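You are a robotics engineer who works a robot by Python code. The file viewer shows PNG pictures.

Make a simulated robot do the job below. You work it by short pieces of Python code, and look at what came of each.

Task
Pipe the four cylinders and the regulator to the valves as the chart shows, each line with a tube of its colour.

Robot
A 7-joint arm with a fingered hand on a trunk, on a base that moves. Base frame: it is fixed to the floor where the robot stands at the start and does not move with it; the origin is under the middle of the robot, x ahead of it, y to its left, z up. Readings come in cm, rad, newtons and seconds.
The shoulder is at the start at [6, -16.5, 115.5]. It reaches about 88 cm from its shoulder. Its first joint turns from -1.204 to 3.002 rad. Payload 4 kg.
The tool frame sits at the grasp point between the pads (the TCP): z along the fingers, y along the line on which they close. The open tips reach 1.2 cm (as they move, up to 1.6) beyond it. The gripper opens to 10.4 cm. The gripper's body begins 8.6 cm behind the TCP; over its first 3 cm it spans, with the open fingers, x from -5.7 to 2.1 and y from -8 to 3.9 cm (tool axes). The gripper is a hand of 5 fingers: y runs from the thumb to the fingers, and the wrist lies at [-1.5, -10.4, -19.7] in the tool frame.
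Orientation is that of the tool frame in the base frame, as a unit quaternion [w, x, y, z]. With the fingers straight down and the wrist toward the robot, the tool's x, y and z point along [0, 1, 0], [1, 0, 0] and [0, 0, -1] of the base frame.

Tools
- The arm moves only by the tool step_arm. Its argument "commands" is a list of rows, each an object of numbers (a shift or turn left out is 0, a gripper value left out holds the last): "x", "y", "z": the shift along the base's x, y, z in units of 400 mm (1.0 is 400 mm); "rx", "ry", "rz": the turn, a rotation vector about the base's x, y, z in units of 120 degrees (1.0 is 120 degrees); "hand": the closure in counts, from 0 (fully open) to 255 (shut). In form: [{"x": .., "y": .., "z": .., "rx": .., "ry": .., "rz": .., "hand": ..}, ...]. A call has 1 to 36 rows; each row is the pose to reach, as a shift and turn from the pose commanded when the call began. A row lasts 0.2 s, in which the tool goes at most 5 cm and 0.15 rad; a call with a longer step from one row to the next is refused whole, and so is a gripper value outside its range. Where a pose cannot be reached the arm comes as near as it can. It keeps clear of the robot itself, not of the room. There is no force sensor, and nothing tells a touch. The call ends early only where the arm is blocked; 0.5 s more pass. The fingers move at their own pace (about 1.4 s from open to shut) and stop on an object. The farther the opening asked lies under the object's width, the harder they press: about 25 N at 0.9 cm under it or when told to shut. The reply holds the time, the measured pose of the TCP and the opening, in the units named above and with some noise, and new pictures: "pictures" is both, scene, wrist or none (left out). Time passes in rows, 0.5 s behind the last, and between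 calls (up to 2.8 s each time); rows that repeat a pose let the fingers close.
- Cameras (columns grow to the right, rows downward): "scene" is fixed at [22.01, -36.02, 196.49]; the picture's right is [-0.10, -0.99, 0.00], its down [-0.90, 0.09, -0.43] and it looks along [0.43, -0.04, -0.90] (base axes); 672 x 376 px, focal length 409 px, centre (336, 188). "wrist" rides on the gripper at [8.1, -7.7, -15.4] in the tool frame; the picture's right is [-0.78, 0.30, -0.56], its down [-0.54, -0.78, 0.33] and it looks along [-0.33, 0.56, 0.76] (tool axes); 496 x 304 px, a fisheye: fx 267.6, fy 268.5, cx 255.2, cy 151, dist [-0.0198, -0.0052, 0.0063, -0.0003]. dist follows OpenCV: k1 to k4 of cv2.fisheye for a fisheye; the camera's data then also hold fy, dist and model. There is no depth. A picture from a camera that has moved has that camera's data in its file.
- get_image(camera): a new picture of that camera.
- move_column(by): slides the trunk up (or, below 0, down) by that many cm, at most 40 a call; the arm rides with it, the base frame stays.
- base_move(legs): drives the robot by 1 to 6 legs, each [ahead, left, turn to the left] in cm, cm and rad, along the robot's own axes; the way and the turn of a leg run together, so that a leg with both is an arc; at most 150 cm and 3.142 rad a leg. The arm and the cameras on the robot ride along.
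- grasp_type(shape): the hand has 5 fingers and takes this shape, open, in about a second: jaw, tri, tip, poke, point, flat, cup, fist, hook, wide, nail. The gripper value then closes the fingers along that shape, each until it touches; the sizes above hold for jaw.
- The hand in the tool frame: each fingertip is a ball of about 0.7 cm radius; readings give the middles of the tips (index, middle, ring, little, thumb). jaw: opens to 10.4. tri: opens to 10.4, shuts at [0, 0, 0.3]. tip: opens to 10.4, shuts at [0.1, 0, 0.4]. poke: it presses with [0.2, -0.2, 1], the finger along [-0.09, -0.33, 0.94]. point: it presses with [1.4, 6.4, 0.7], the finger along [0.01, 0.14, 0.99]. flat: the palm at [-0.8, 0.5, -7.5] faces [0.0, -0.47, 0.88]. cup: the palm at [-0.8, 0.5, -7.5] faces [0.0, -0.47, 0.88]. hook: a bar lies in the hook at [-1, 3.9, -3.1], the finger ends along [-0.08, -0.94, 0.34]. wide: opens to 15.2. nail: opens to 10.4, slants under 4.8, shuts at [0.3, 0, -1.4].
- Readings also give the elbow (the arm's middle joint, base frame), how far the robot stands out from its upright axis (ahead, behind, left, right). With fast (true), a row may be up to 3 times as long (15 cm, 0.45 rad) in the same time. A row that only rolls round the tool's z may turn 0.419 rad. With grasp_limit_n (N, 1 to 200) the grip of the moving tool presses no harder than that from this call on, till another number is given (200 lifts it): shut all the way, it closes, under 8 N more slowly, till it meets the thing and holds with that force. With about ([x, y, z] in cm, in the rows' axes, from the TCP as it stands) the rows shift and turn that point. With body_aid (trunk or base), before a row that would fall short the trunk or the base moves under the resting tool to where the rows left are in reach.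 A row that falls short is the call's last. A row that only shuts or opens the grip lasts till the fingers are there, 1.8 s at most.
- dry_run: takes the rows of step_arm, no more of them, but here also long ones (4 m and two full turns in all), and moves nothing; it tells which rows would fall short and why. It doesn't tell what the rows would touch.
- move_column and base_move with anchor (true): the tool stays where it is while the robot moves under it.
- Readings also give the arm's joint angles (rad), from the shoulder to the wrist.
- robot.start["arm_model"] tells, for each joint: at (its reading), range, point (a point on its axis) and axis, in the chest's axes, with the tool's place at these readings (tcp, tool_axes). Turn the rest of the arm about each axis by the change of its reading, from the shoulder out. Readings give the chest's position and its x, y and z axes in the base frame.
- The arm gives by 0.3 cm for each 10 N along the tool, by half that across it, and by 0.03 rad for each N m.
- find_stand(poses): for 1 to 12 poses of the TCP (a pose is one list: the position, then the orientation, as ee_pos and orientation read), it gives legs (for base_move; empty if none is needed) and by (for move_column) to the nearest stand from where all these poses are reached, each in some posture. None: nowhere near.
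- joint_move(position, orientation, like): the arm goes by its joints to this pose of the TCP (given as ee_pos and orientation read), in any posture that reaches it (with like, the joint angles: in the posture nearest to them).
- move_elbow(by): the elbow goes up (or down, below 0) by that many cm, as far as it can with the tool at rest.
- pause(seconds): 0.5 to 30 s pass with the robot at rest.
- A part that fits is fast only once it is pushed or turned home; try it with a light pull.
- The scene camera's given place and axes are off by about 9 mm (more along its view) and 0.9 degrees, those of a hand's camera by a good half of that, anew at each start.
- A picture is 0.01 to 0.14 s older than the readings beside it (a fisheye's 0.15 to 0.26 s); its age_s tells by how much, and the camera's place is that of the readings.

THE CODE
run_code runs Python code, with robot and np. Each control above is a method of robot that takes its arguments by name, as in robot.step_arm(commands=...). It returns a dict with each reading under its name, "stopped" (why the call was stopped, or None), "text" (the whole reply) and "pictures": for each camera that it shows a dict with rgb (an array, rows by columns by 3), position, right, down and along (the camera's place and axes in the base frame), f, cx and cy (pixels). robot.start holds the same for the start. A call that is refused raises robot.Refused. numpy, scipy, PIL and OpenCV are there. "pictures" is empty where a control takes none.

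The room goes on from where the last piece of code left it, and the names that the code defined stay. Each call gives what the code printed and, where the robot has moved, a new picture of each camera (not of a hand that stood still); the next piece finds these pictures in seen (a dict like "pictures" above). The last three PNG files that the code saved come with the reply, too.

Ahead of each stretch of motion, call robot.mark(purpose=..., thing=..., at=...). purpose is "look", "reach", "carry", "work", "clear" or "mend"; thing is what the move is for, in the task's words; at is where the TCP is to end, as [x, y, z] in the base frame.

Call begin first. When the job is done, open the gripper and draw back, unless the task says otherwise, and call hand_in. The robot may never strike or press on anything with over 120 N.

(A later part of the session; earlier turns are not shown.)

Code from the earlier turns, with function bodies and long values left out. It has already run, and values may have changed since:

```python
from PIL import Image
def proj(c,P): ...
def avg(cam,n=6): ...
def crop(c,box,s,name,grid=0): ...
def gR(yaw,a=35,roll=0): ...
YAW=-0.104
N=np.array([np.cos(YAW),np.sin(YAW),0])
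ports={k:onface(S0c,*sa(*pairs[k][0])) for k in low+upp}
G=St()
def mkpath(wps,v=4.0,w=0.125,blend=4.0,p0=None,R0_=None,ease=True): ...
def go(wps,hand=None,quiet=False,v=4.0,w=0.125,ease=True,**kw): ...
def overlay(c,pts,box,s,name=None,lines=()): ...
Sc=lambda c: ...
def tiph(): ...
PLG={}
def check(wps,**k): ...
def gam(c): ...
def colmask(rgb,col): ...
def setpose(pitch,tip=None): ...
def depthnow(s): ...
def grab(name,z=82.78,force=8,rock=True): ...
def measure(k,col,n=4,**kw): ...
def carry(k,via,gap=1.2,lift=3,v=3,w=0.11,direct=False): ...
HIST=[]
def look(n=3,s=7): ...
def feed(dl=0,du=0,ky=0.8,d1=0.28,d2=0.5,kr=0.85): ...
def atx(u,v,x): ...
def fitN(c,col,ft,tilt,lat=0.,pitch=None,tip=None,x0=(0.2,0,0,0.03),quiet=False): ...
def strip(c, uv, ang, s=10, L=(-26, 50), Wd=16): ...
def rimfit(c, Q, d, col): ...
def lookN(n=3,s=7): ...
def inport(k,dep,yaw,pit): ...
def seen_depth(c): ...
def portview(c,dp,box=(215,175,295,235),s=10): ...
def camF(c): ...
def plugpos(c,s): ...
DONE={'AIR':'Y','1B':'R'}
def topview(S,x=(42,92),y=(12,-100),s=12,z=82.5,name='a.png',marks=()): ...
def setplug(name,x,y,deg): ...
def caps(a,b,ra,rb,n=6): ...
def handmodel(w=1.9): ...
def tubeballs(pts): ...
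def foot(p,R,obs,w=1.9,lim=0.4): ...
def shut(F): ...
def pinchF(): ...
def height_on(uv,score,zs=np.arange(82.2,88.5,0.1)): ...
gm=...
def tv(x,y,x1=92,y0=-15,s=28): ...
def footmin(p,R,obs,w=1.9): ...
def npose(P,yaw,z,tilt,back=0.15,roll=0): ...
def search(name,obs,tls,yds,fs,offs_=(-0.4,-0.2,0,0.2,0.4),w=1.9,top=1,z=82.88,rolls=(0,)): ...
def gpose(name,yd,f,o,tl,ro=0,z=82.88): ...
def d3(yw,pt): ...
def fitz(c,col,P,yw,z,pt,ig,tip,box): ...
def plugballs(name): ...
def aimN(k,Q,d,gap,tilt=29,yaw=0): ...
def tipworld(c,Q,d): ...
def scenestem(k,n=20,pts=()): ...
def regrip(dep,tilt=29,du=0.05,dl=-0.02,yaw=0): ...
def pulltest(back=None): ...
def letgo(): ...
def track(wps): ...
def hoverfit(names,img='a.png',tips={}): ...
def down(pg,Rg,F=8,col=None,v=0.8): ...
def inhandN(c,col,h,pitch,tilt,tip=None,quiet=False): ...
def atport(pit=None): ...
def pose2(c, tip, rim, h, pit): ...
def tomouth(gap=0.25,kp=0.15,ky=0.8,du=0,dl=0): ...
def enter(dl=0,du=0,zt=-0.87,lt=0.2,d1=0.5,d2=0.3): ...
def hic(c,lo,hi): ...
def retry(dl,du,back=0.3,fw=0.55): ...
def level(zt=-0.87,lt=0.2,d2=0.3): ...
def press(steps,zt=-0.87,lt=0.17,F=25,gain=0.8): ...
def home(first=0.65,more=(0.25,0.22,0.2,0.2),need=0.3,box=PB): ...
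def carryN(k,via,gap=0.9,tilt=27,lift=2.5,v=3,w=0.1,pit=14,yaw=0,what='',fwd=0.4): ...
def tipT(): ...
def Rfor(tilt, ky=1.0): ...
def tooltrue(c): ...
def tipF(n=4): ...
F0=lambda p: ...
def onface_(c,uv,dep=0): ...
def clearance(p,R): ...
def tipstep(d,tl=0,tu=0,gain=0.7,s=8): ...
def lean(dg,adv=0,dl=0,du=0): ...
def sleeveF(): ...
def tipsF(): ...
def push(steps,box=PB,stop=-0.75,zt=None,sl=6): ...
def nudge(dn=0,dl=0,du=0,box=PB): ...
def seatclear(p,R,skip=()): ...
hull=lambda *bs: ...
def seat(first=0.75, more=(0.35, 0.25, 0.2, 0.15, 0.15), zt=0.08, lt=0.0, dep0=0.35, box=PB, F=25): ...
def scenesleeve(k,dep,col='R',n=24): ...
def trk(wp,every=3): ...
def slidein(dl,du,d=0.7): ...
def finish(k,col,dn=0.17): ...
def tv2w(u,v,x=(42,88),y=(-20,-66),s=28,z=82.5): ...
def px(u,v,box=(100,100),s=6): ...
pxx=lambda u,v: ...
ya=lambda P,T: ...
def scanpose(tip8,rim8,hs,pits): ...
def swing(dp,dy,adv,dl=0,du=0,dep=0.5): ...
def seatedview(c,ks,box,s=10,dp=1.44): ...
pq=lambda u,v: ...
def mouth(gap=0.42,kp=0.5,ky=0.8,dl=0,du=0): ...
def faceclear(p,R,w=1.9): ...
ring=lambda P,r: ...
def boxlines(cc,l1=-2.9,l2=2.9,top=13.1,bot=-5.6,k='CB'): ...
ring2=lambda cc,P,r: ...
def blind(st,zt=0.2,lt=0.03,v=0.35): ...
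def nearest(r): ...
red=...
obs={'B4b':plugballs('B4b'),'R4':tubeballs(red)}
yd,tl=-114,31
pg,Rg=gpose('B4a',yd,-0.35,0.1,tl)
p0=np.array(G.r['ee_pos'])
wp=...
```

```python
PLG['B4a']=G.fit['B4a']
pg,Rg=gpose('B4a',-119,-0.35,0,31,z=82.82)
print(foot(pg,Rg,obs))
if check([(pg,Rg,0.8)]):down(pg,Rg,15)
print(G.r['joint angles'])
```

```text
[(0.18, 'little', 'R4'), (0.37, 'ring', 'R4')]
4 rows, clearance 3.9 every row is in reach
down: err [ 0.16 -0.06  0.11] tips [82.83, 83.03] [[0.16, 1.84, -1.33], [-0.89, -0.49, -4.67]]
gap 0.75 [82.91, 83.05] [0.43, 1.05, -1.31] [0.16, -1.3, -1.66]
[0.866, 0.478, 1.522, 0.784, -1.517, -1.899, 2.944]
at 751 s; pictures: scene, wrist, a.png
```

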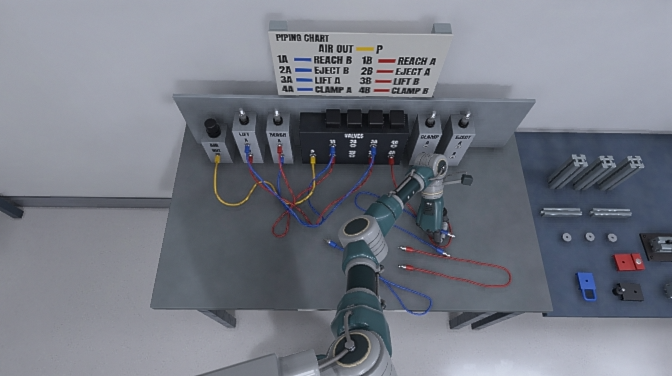

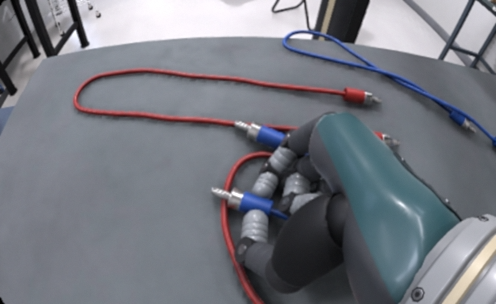

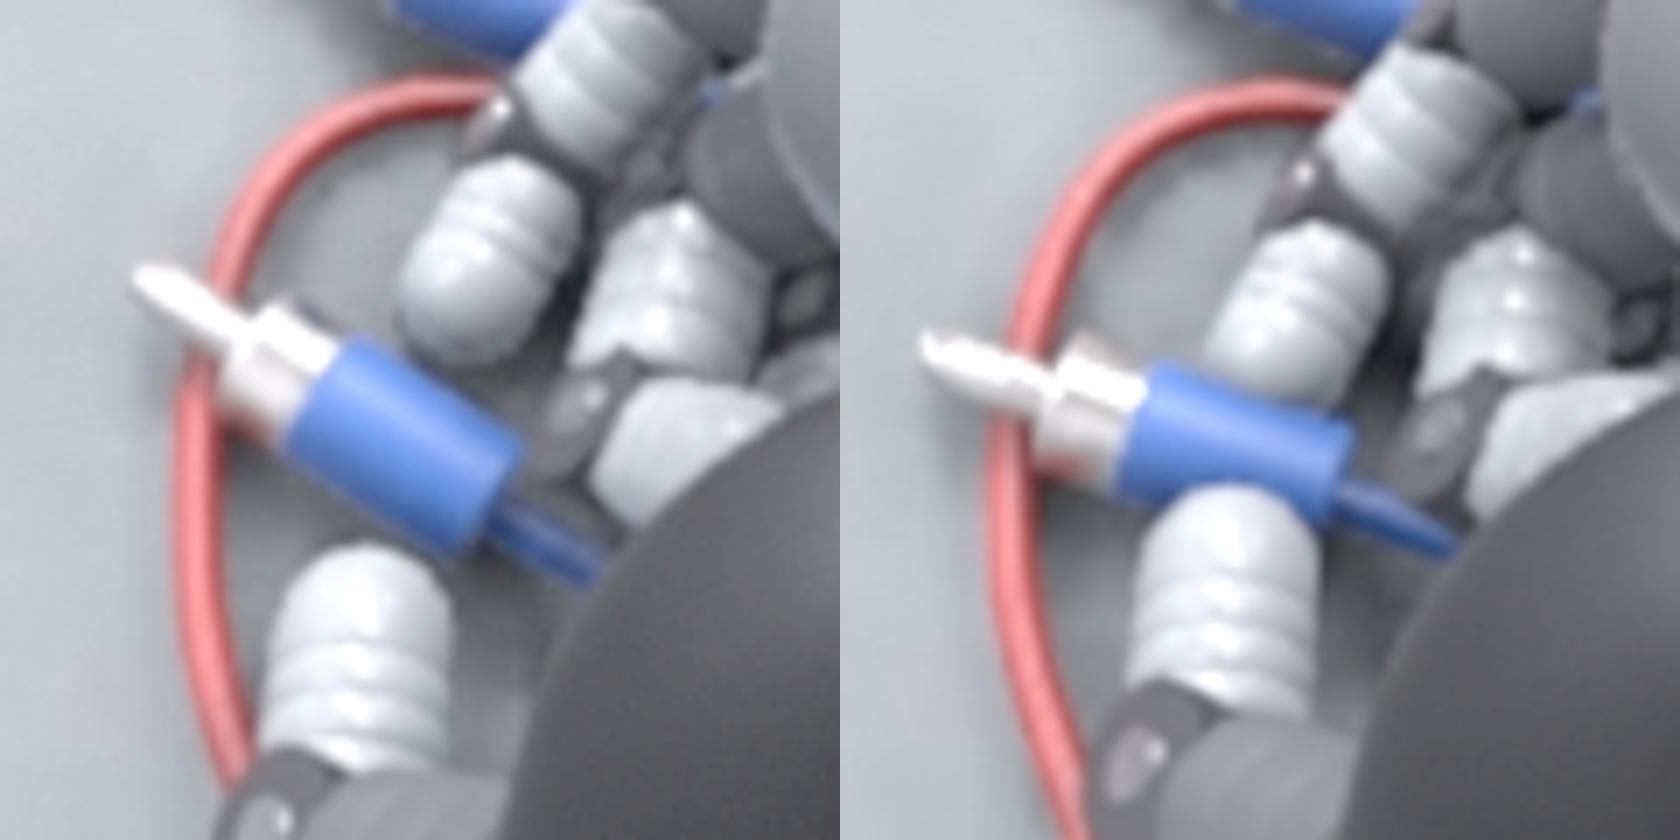

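```python
G.col='B';G.h=1.05
via=[(G.p+[0.3,0.2,2.2],G.R,1.4),(np.array([61.5,-70.5,88.5]),gR(np.radians(-85),30),3),(np.array([69,-63.5,92]),gR(np.radians(-30),30),3)]
S=avg('scene',10)
print(carryN('4A',via,gap=1.0,tilt=29,lift=0,v=3,w=0.11,pit=10,what='blue',fwd=0.4))
```

```text
24 rows, clearance 1.1 every row is in reach
lowest elbow [ 42.  -27.8  98.8]
t 755.7 pos [78.4, -59.78, 92.03] gap 0.7 stopped None q [0.513, 0.147, 0.731, 1.611, -0.777, -1.445, 1.379] elbow [41.12, -37.99, 95.03] chestz 123.5
  err [-0.06  0.13 -0.16] 0.006
gap 0.7 [0.43, 1.05, -1.31] [0.16, -1.3, -1.66] elbow [41.23, -38.66, 94.91]
in hand: fwd of pinch 0.26 right -0.13 yaw 1.5 pitch 10 cost 20.6
port 4A score 29 px off [-1.53 -1.45]
tip->port: ahead,right,up [ 1.39 -0.1   0.05]  axis yaw(right),pitch deg [1.25 5.69]
cols from 388 rows from 144 port at [393.32 145.71]
[[ 28  25  24  40  54  77  66  64  50  31  25]
 [ 25  23  48 113 121  80  88 123  94  39  24]
 [ 25  25  59 117  99  58  76 105  77  34  24]
 [ 25  23  28  51  69  81  63  45  31  24  24]
 [ 26  26  24  22  28  34  29  22  22  25  26]
 [ 25  24  22  20  19  18  25  25  24  25  25]
 [ 24  25  43  48  31  10  15  23  23  23  24]]
True
at 756 s; pictures: scene, wrist, a.png, b.png
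```

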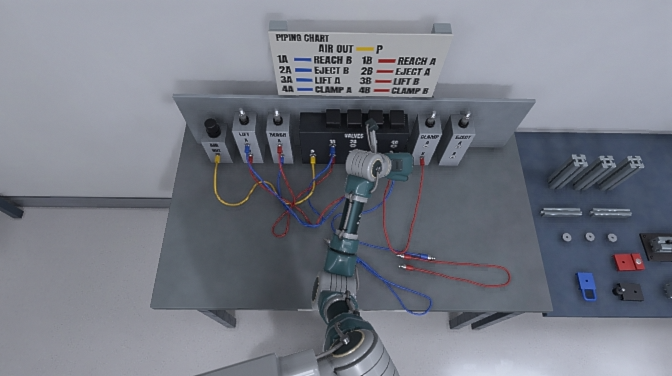

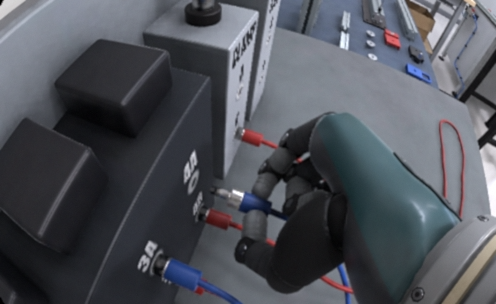

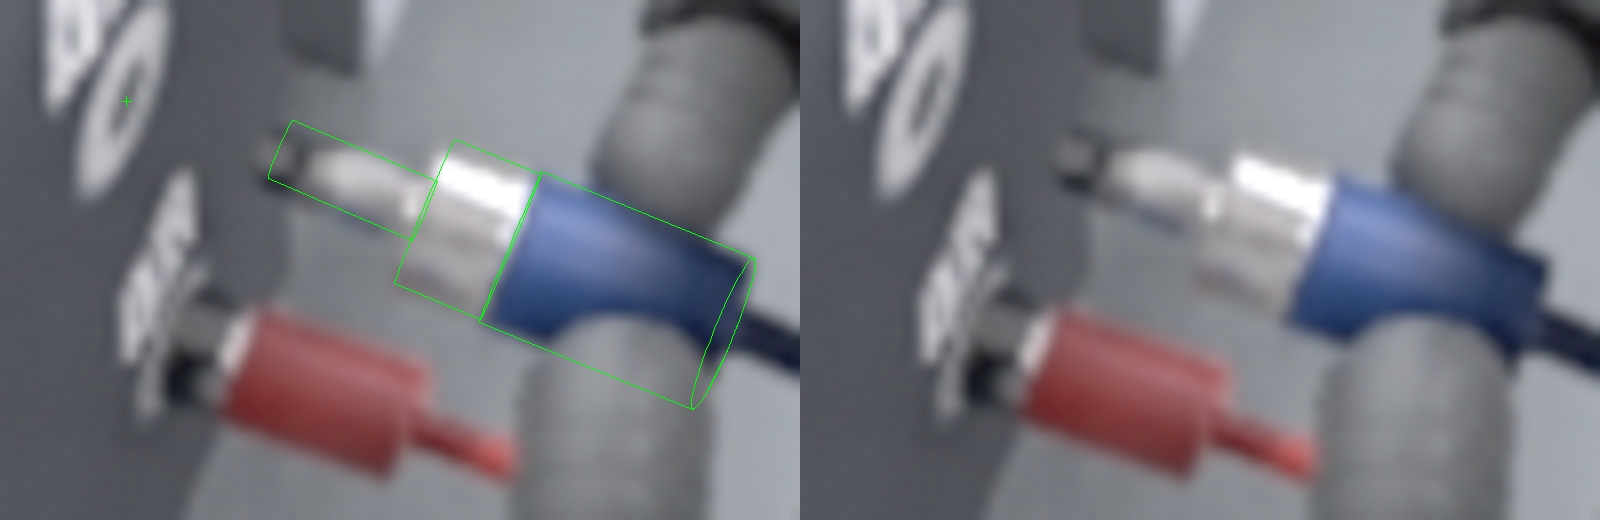

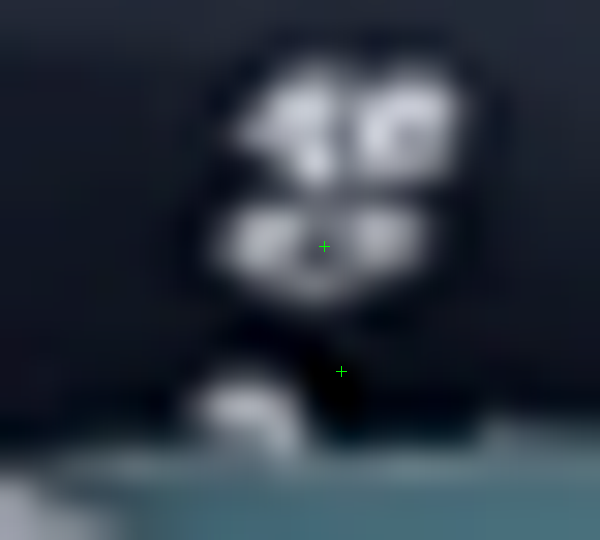

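```python
S=avg('scene',30)
scanpose((256,152),(512,249),[0.95,1.1],[6,10,14,18])
sc_=Sc(S);u=proj(sc_,ports['4A']).round().astype(int);g=S['rgb'].astype(float).mean(2)
print(np.round(g[u[1]-1:u[1]+8,u[0]-5:u[0]+6]).astype(int),u)
g_=dict(S);g_['rgb']=(255*np.clip(S['rgb'].astype(float)/60,0,1)).astype(np.uint8)
Image.fromarray(np.array(overlay(g_,[proj(sc_,ports['4A'])],(u[0]-10,u[1]-8,u[0]+10,u[1]+10),30,None))).save('b.png')
topview(S,x=(36,88),y=(-30,-100));print(tipsF(),camF(G.c))
```

```text
0.95 6 fwd of pinch 0.33 right -0.05 yaw 0.5 res [ 1.   0.5 -1.  -0.4]
    scene tip px(30x) [339. 382.] rel [-1.31  0.12 -0.37]
0.95 10 fwd of pinch 0.31 right -0.05 yaw -1.1 res [ 0.8  0.3 -0.8 -0.3]
    scene tip px(30x) [334. 373.] rel [-1.34  0.04 -0.15]
0.95 14 fwd of pinch 0.31 right -0.05 yaw -2.8 res [ 0.7  0.3 -0.7 -0.2]
    scene tip px(30x) [328. 365.] rel [-1.38 -0.05  0.06]
0.95 18 fwd of pinch 0.32 right -0.06 yaw -4.5 res [ 0.7  0.2 -0.7 -0.2]
    scene tip px(30x) [322. 357.] rel [-1.42 -0.14  0.27]
1.1 6 fwd of pinch 0.29 right -0.11 yaw 0.5 res [ 0.9  0.4 -0.9 -0.3]
    scene tip px(30x) [335. 375.] rel [-1.34  0.06 -0.21]
1.1 10 fwd of pinch 0.28 right -0.11 yaw -1.1 res [ 0.7  0.3 -0.7 -0.2]
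    scene tip px(30x) [329. 367.] rel [-1.37 -0.03  0.  ]
1.1 14 fwd of pinch 0.28 right -0.12 yaw -2.8 res [ 0.6  0.2 -0.6 -0.2]
    scene tip px(30x) [324. 358.] rel [-1.4  -0.11  0.21]
1.1 18 fwd of pinch 0.28 right -0.12 yaw -4.5 res [ 0.5  0.2 -0.5 -0.1]
    scene tip px(30x) [318. 351.] rel [-1.44 -0.2   0.42]
[[ 25  23  48 114 122  80  88 123  94  39  24]
 [ 25  25  59 117  99  58  76 105  77  33  24]
 [ 25  23  28  51  69  81  63  44  30  24  24]
 [ 26  26  24  22  28  34  28  21  22  25  26]
 [ 25  25  22  20  19  18  25  25  23  25  25]
 [ 23  25  43  48  31  10  15  22  23  24  24]
 [ 21  48 111 124  86  24  14  19  19  20  20]
 [ 31  45  74  92 111  46  25  28  30  29  34]
 [ 69  68  71  72  85  75  70  74  80  78  76]] [393 146]
[-4.48 -0.   -0.18] [-4.57 -6.88 16.45]
at 756 s; pictures: b.png, a.png
```

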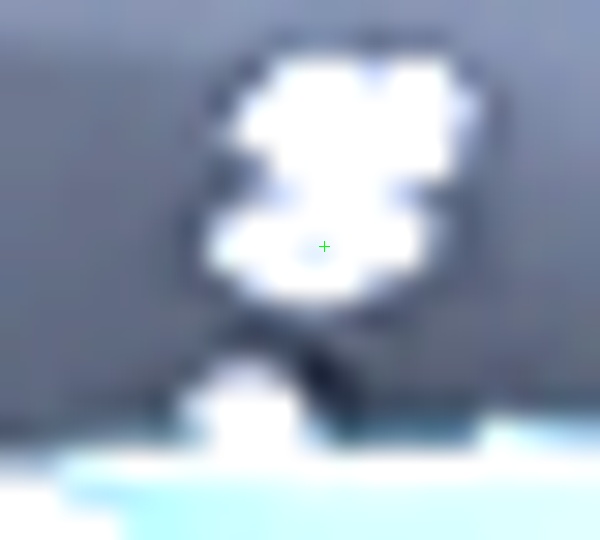

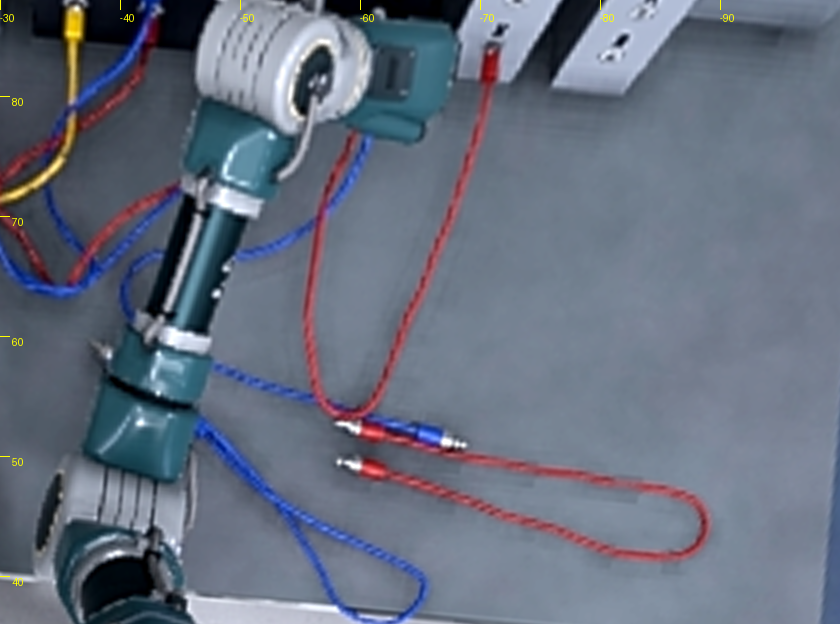

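```python
G.pit=12;G.h=1.05;G.Q,G.d=pose2(G.c,*G.tr,G.h,G.pit)
mouth(gap=0.42,kp=0.4,ky=0.8,dl=0.0,du=0.0);print(camF(G.c))
```

```text
fwd of pinch 0.29 right -0.1 yaw -1.9 res [ 0.7  0.3 -0.7 -0.2]
tip->port: ahead,right,up [ 1.38  0.05 -0.06]  axis yaw(right),pitch deg [-2.09  7.69]
gap 0.7 err [ 0.04 -0.04 -0.06] shift [ 0.17 -0.26  1.41] tcpF [-3.07  0.15 -1.35] depth -0.22
cols from 388 rows from 144 port at [393.32 145.71]
[[ 25  24  22  34  47  69  60  55  42  26  21]
 [ 21  19  39  96 105  69  75 108  84  33  20]
 [ 29  27  49  98  86  36  49  87  65  27  20]
 [ 71  67  69  83  88  57  62  72  44  40  43]
 [ 66  66  67  68  70  69  71  70  70  73  74]
 [ 64  66  67  68  69  70  70  70  71  71  72]
 [ 59  67  70  70  71  71  72  72  72  72  72]]
port 4A score 7 px off [-0.12 -0.45]
tip->port: ahead,right,up [ 0.35  0.05 -0.07]  axis yaw(right),pitch deg [-0.25  4.56]
[-3.44 -0.01  0.02]
[-2.53 -7.   16.57]
at 758 s; pictures: scene, wrist, a.png, b.png
```

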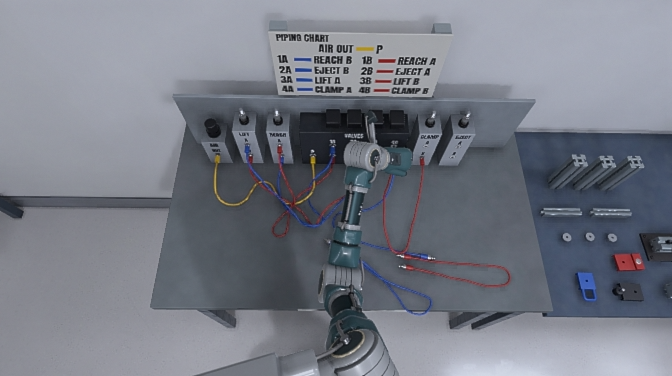

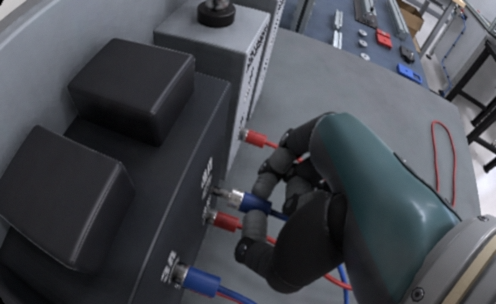

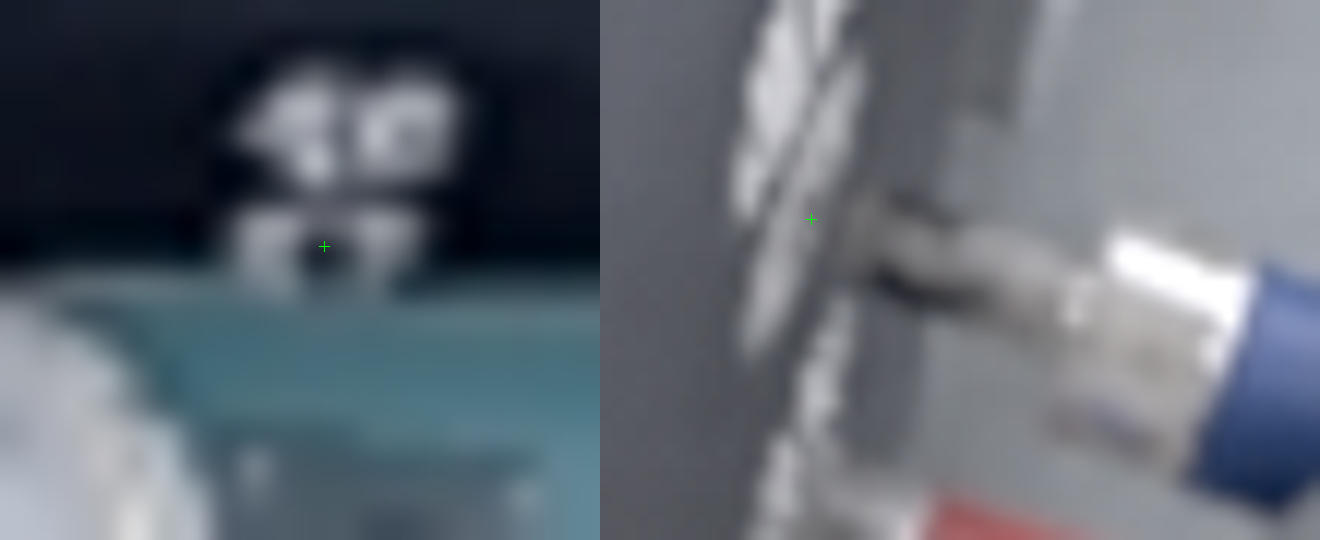

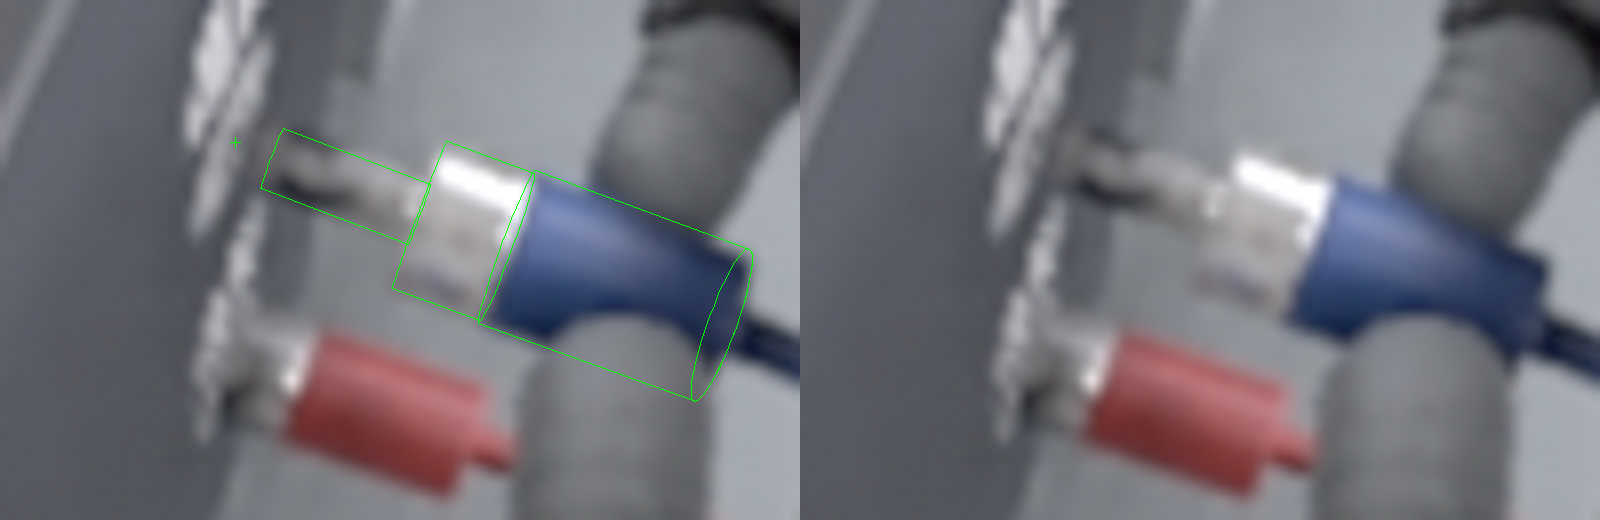

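```python
slidein(0.03,0.1,0.75)
Image.fromarray(np.hstack([np.array(crop(gm(HIST[i][1],200),(195,170,280,230),9,None)) for i in [-2,-1]])).save('b.png')
```

```text
gap 0.55 err [-0.16  0.03 -0.1 ] shift [-0.5   0.56 -3.43] tcpF [-2.53  0.25 -1.29] depth 0.37
tips [-3.44 -0.01  0.02] -> [-2.9   0.08  0.08] advance 0.76
at 760 s; pictures: scene, wrist, a.png, b.png
```

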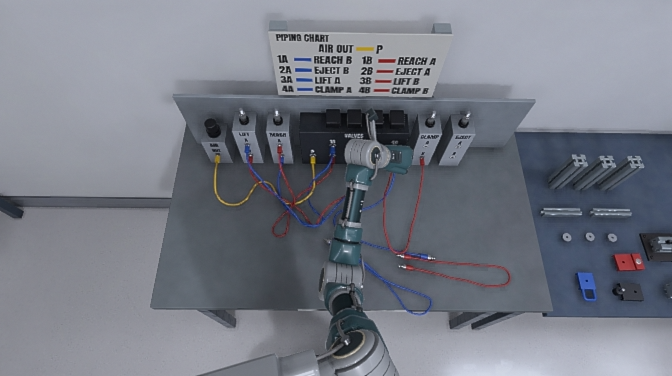

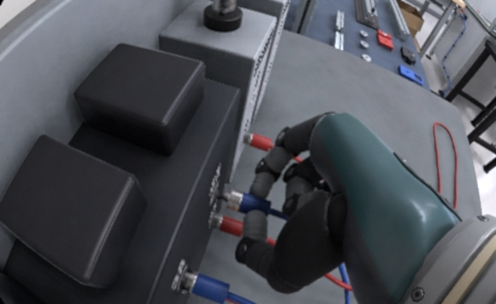

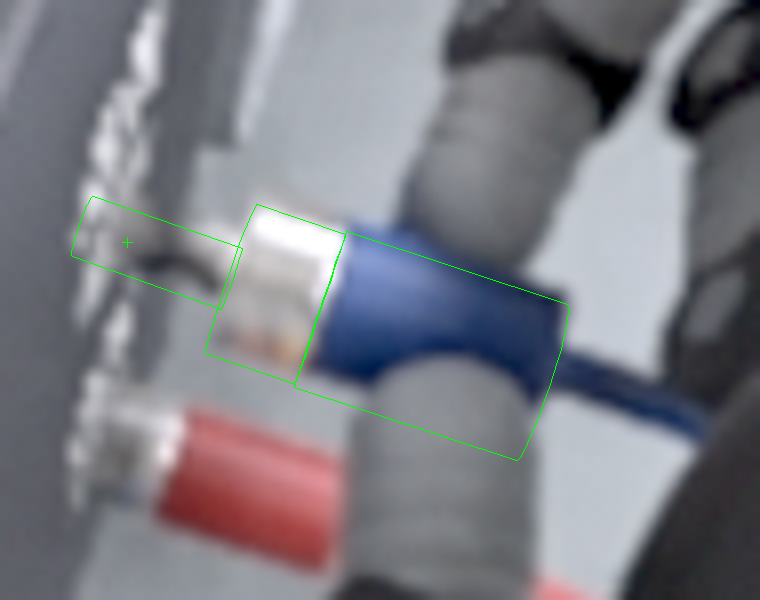

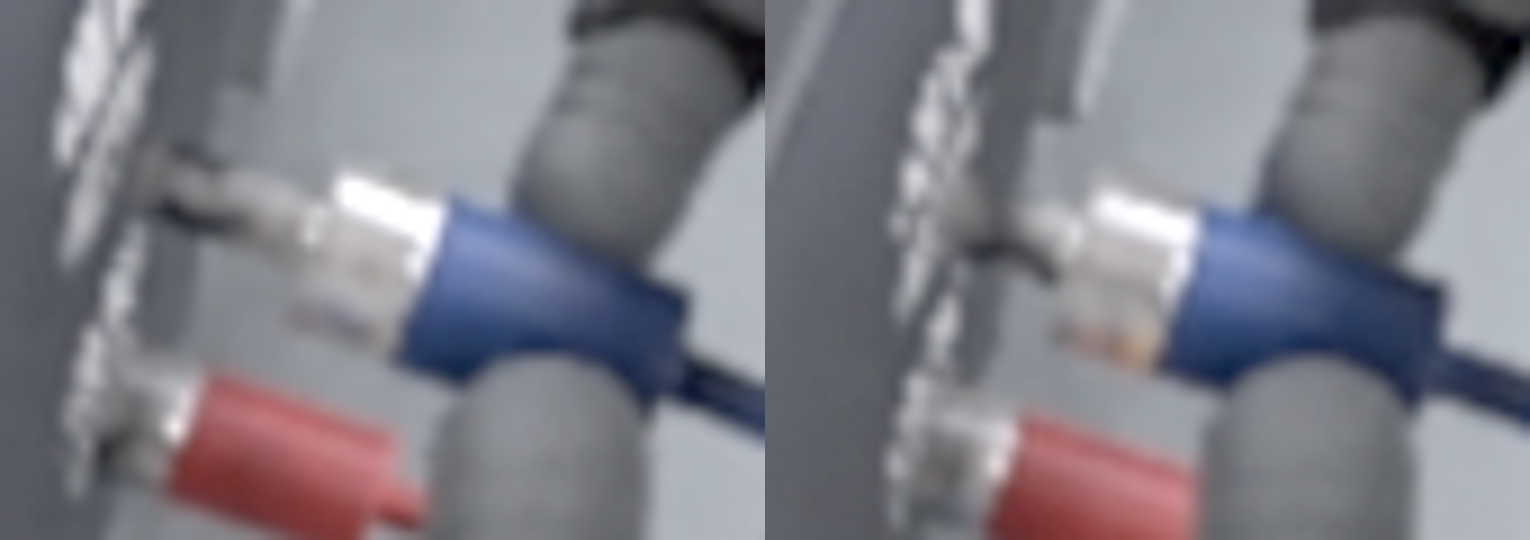

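```python
ims=seat(first=0.85,more=(0.4,0.25,0.15),zt=0.33,lt=0.05,dep0=0.4)
```

```text
gap 0.49 err [-0.34 -0.08  0.  ] shift [ 1.36  0.72 -2.53] tcpF [-1.86  0.23 -1.05] depth 0.91
   depth 0.89 tips [-2.22  0.07  0.32]
gap 0.49 err [-0.15 -0.06 -0.24] shift [ 1.63  0.88 -1.61] tcpF [-1.26  0.23 -1.29] depth 1.48
   depth 1.27 tips [-1.64  0.07  0.08]
gap 0.48 err [-0.41 -0.02 -0.22] shift [ 1.76  0.82 -1.46] tcpF [-1.27  0.26 -1.12] depth 1.47
   depth 1.32 tips [-1.64  0.1   0.25]
gap 0.49 err [-0.53  0.01 -0.26] shift [ 2.1   0.94 -1.9 ] tcpF [-1.24  0.26 -1.11] depth 1.47
   depth 1.35 tips [-1.61  0.1   0.26]
at 765 s; pictures: scene, wrist, a.png
```

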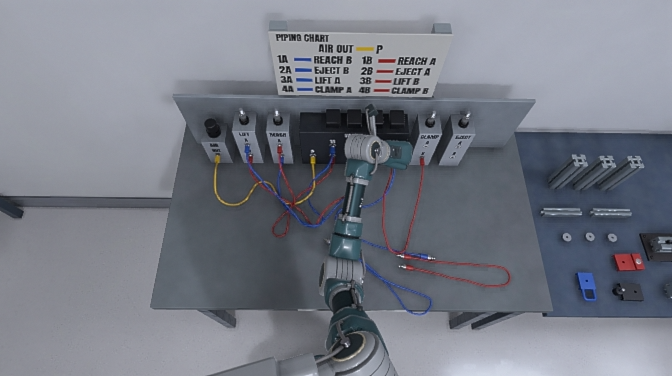

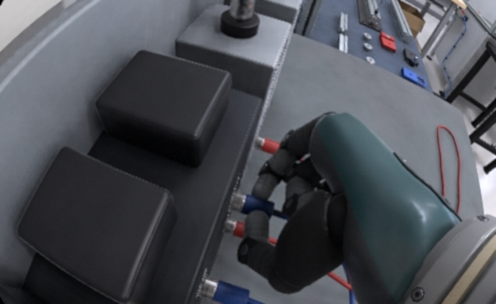

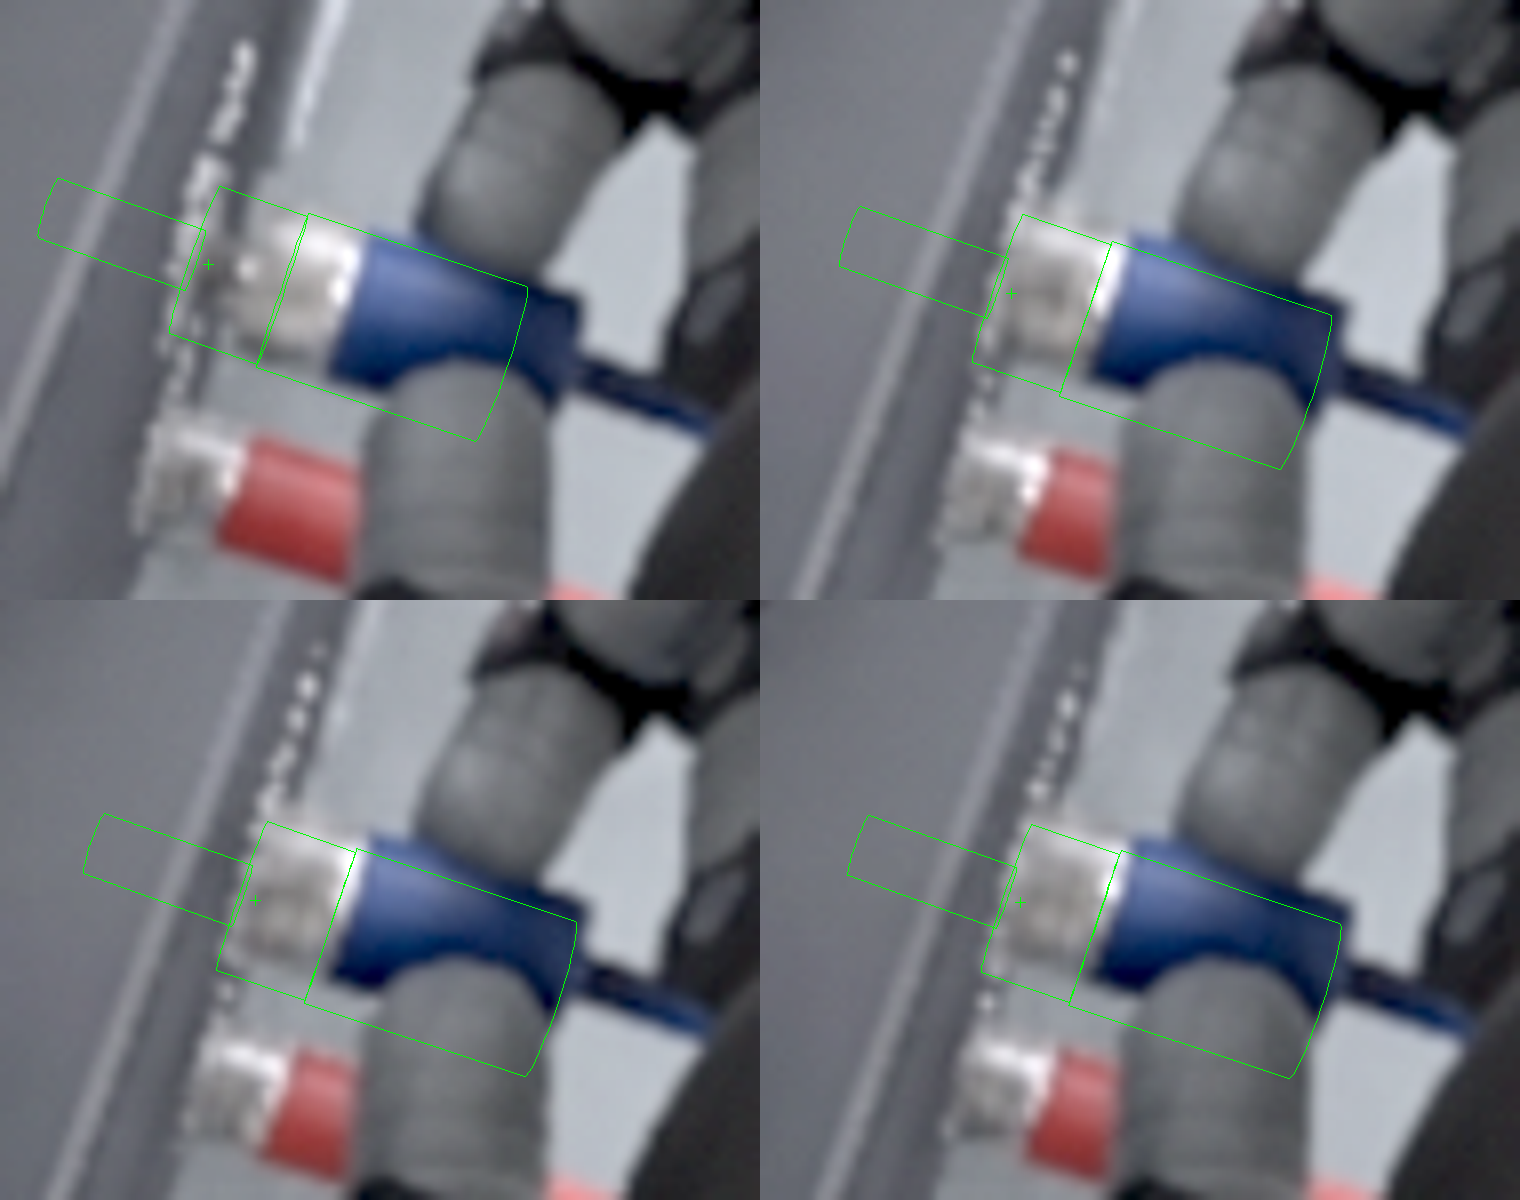

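```python
im,mv=pulltest(1.05);print(tipsF())
if mv>-0.25 and G.e[0]>0.2:DONE['4A']='B'
print(DONE)
Image.fromarray(np.hstack([im,seatedview(G.c,['4A','4B'],(200,165,295,240),8)])).save('b.png')
S=avg('scene',40);topview(S,x=(42,74),y=(-44,-80),s=28)
```

```text
gap 0.46 err [ 0.22 -0.1  -0.36] shift [-1.35 -0.45  0.08] tcpF [-1.54  0.15 -1.21] depth 1.42
plug moved under the pull -0.07
[-1.91 -0.01  0.16]
{'AIR': 'Y', '1B': 'R', 'P': 'Y', 'RB': 'B', '1A': 'B', 'RA': 'R', '3B': 'R', 'LB': 'R', 'LA': 'B', '3A': 'B', '4B': 'R', 'CB': 'R', '4A': 'B'}
at 767 s; pictures: scene, wrist, b.png, a.png
```

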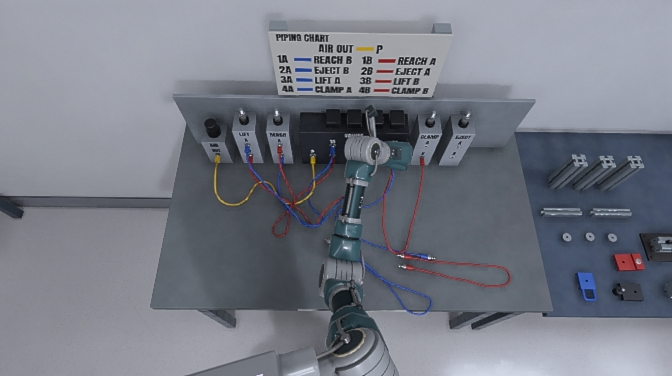

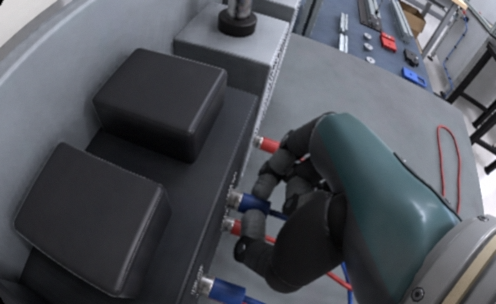

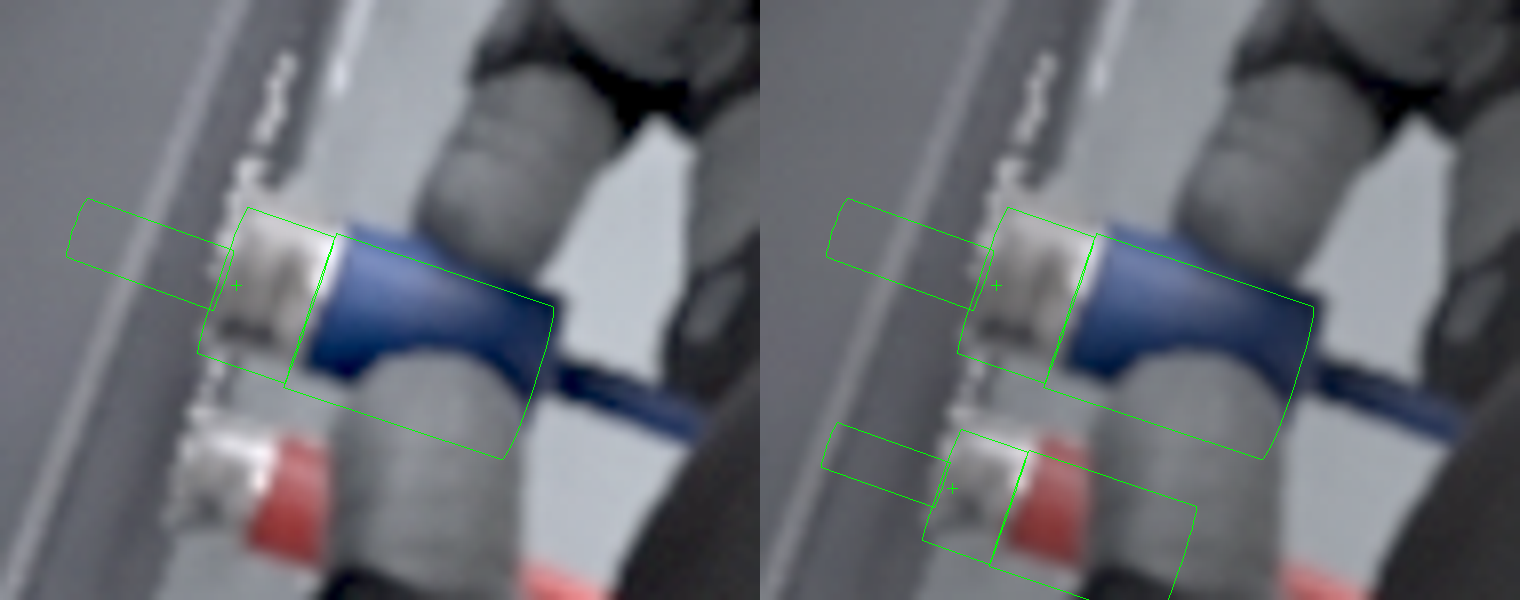

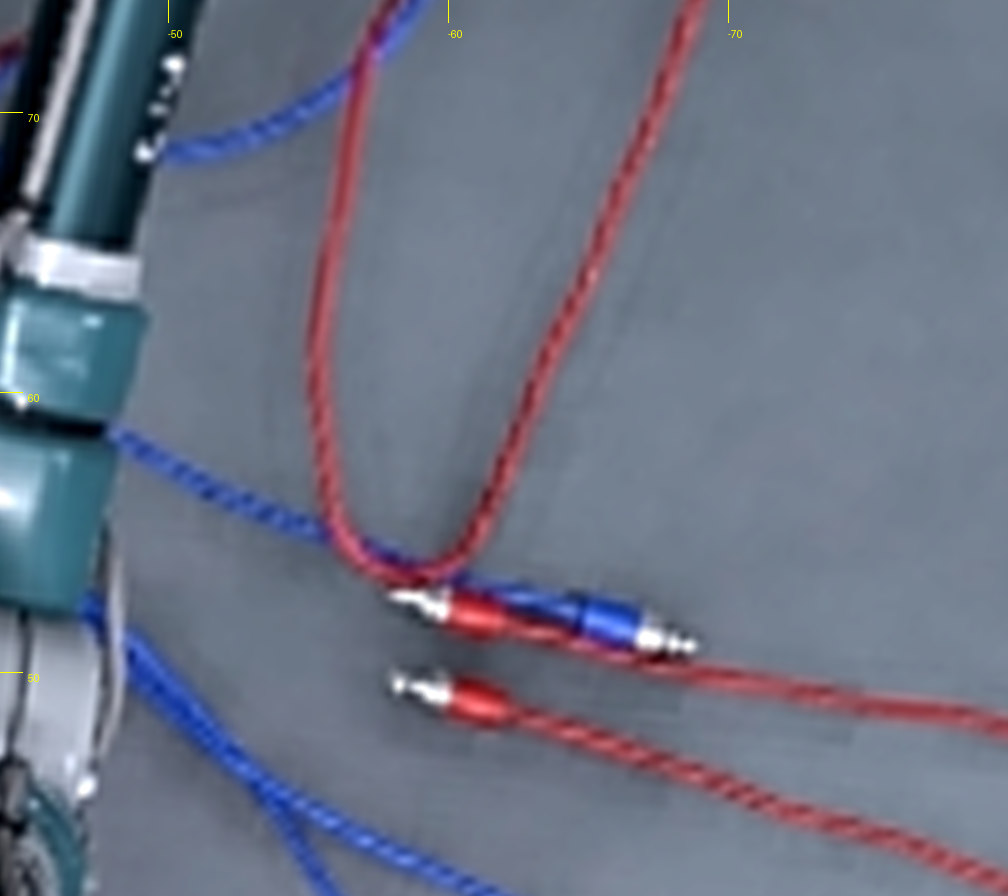

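```python
setplug('B4b',51.75,-65.8,-105);setplug('R3a',52.1,-61.0,79);setplug('R3b',48.95,-61.1,78)
red4=[[71,-57,84],[62,-55.4,82.4],[57,-55.5,82.3],[54.4,-56.6,82.6],[53.3,-58.5,82.6],[54.2,-60.5,82.5],[57,-62,82.2],[62,-64,82.2],[68,-66.3,82.6],[74,-68.7,84.5]]
red3=[[51.7,-62.5,82.5],[50.7,-66,82.25],[49.8,-69,82.2],[49,-74,82.2],[48.2,-80,82.2]]
red3b=[[48.4,-62.5,82.5],[47.2,-66,82.25],[45.5,-70.5,82.2],[43.7,-76,82.2]]
obs={'R3a':plugballs('R3a'),'R3b':plugballs('R3b'),'R4':tubeballs(red4),'R3t':tubeballs(red3),'R3bt':tubeballs(red3b)}
for tl in (16,20,24,28,31):
    for yd in (-115,-105,-95):
        pr=gpose('B4b',yd,0,0,tl,z=83.42);print(tl,yd,foot(*pr,obs))
P0=PLG['B4b']
for dx in (2.5,3.3,4):
    setplug('tmp',51.75+dx,-65.9,-105+7*dx)
    for yd in (-105,-95,-85):
        pr=gpose('tmp',yd,-0.35,0,31,z=82.82);print('after',dx,yd,foot(*pr,obs))
```

```text
16 -115 [(0.16, 'index', 'R3t')]
16 -105 [(0.2, 'index', 'R3t')]
16 -95 [(0.2, 'index', 'R3t')]
20 -115 [(0.17, 'index', 'R3t')]
20 -105 [(0.2, 'index', 'R3t')]
20 -95 [(0.19, 'index', 'R3t')]
24 -115 [(0.2, 'index', 'R3t')]
24 -105 [(0.21, 'index', 'R3t')]
24 -95 [(0.18, 'index', 'R3t')]
28 -115 [(0.07, 'little', 'R3a'), (0.2, 'index', 'R3t'), (0.21, 'ring', 'R3a')]
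28 -105 [(0.14, 'little', 'R3a'), (0.21, 'index', 'R3t'), (0.21, 'ring', 'R3a')]
28 -95 [(0.18, 'index', 'R3t'), (0.23, 'ring', 'R3a'), (0.28, 'little', 'R3a')]
31 -115 [(-0.2, 'little', 'R3a'), (0.0, 'ring', 'R3a'), (0.2, 'index', 'R3t')]
31 -105 [(-0.14, 'little', 'R3a'), (0.0, 'ring', 'R3a'), (0.21, 'index', 'R3t')]
31 -95 [(0.0, 'little', 'R3a'), (0.02, 'ring', 'R3a'), (0.17, 'index', 'R3t'), (0.25, 'ring', 'R3b'), (0.32, 'little', 'R3b')]
after 2.5 -105 [(-0.27, 'index', 'R3a'), (-0.26, 'ring', 'R3a'), (-0.18, 'little', 'R4'), (-0.06, 'index', 'R3t'), (0.04, 'mid', 'R3a'), (0.19, 'little', 'R3a'), (0.37, 'ring', 'R4'), (0.39, 'mid', 'R3t')]
after 2.5 -95 [(-0.56, 'little', 'R3a'), (-0.56, 'ring', 'R3a'), (-0.06, 'index', 'R3a'), (-0.05, 'little', 'R4'), (-0.02, 'index', 'R3t'), (0.18, 'mid', 'R3a'), (0.34, 'mid', 'R3t'), (0.39, 'ring', 'R4')]
after 2.5 -85 [(-0.82, 'little', 'R3a'), (-0.58, 'ring', 'R3a'), (0.05, 'index', 'R3t'), (0.12, 'little', 'R4'), (0.23, 'ring', 'R3t'), (0.24, 'mid', 'R3a'), (0.33, 'index', 'R3a'), (0.37, 'mid', 'R3t')]
after 3.3 -105 [(-0.03, 'index', 'R3a'), (0.1, 'little', 'R4'), (0.19, 'index', 'R3t'), (0.27, 'mid', 'R3a'), (0.28, 'ring', 'R4'), (0.29, 'ring', 'R3a')]
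after 3.3 -95 [(-0.21, 'ring', 'R3a'), (-0.17, 'little', 'R4'), (0.02, 'little', 'R3a'), (0.04, 'index', 'R3a'), (0.22, 'index', 'R3t'), (0.3, 'ring', 'R4'), (0.37, 'mid', 'R3a')]
after 3.3 -85 [(-0.64, 'little', 'R3a'), (-0.51, 'ring', 'R3a'), (0.01, 'little', 'R4'), (0.3, 'index', 'R3t'), (0.3, 'mid', 'R3a'), (0.36, 'ring', 'R4'), (0.37, 'index', 'R3a'), (0.37, 'ring', 'R3t')]
after 4 -105 [(0.22, 'ring', 'R4'), (0.31, 'index', 'R3a')]
after 4 -95 [(-0.07, 'little', 'R4'), (0.28, 'ring', 'R3a'), (0.28, 'ring', 'R4'), (0.32, 'index', 'R3a')]
after 4 -85 [(-0.17, 'little', 'R3a'), (-0.17, 'ring', 'R3a'), (-0.1, 'little', 'R4'), (0.29, 'ring', 'R4')]
at 767 s; pictures: none, as the robot has not moved
```

```python
yd,tl=-103,24
pg,Rg=gpose('B4b',yd,0,0,tl,z=83.42)
p0=np.array(G.r['ee_pos'])
wp=[(p0+[0,0,2.4]-1.4*N,G.R,1.5),(p0+[0,0,3]-8*N,gR(YAW-0.3,26),3),(pg+[3,0,5.5],gR(np.radians(yd+15),tl),3),(pg+[0,0,1.2],Rg,1.5)]
ok=check(wp+[(pg,Rg),(pg+[5.3,-0.3,0],gR(np.radians(yd),tl))]);trk(wp+[(pg,Rg),(pg+[5.3,-0.3,0],gR(np.radians(yd),31))],4)
print(min(seatclear(*a) for a in mkpath(wp)[3:]))
if ok:
    letgo()
    robot.mark(purpose='reach',thing='blue tube plug for port CLAMP A',at=pg.tolist())
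    if go(wp):hoverfit(['B4b'])
```

```text
20 rows, clearance 1.3 every row is in reach
0 [ 0.58  0.23  0.67  1.47 -0.77 -1.51  1.42] [ 43.7 -39.8  97.1] 0.0
4 [ 0.54  0.13  0.67  1.69 -0.98 -1.75  1.55] [ 41.4 -37.2  95.6] 0.0
8 [ 0.52  0.09  0.79  1.67 -1.17 -1.91  1.85] [ 40.4 -36.3  95. ] 0.0
12 [ 0.56  0.07  1.03  1.63 -1.29 -2.01  2.11] [ 41.  -35.8  95.5] 0.0
16 [ 0.61  0.08  1.25  1.53 -1.32 -2.01  2.37] [ 42.1 -35.5  96.3] 0.0
19 [ 0.67  0.15  1.22  1.24 -1.35 -1.96  2.65] [ 44.5 -37.1  98. ] 0.0
(2.78, '4A')
t 772.1 pos [51.54, -66.12, 83.06] gap 2.26 stopped None q [0.838, 0.035, 1.522, 1.532, -1.576, -1.766, 2.367] elbow [46.24, -32.18, 100.96] chestz 123.6
  err [-0.04  0.08 -0.16] 0.005
B4b moved by [0.11 0.24] -1.6 -> [ 51.86 -65.56] -107
at 773 s; pictures: scene, wrist, a.png
```

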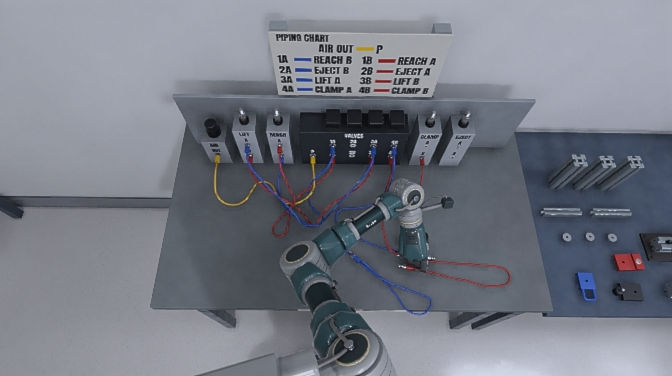

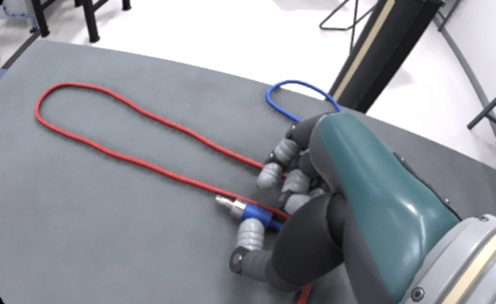

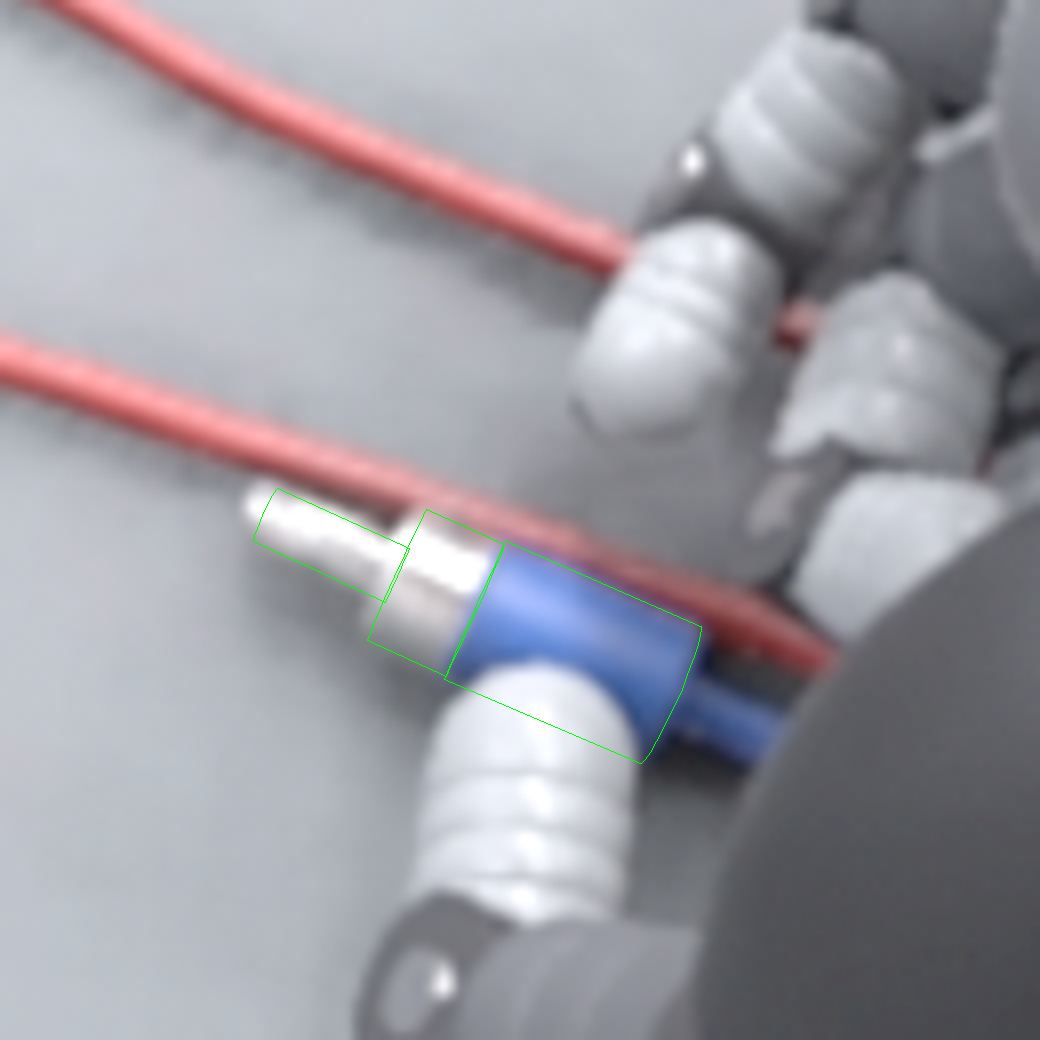

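```python
PLG['B4b']=G.fit['B4b']
pg,Rg=gpose('B4b',-103,0,0,24,z=83.5)
robot.mark(purpose='work',thing='slide blue tube plug clear of the red tube',at=(pg+[5.2,-0.3,0]).tolist())
go([(pg,Rg,0.8)],quiet=True);print(tiph())
go([(pg+[2.5,-0.25,0],Rg,0.9),(pg+[5.2,-0.3,-0.05],gR(np.radians(-99),25),0.9)],quiet=True);print(tiph())
setplug('B4b',51.86+4.5,-65.8,-85)
hoverfit(['B4b'])
```

```text
[83.38, 83.65]
[83.31, 83.56]
B4b moved by [-0.44 -1.32] -9.3 -> [ 55.92 -67.12] -94
at 776 s; pictures: scene, wrist, a.png
```

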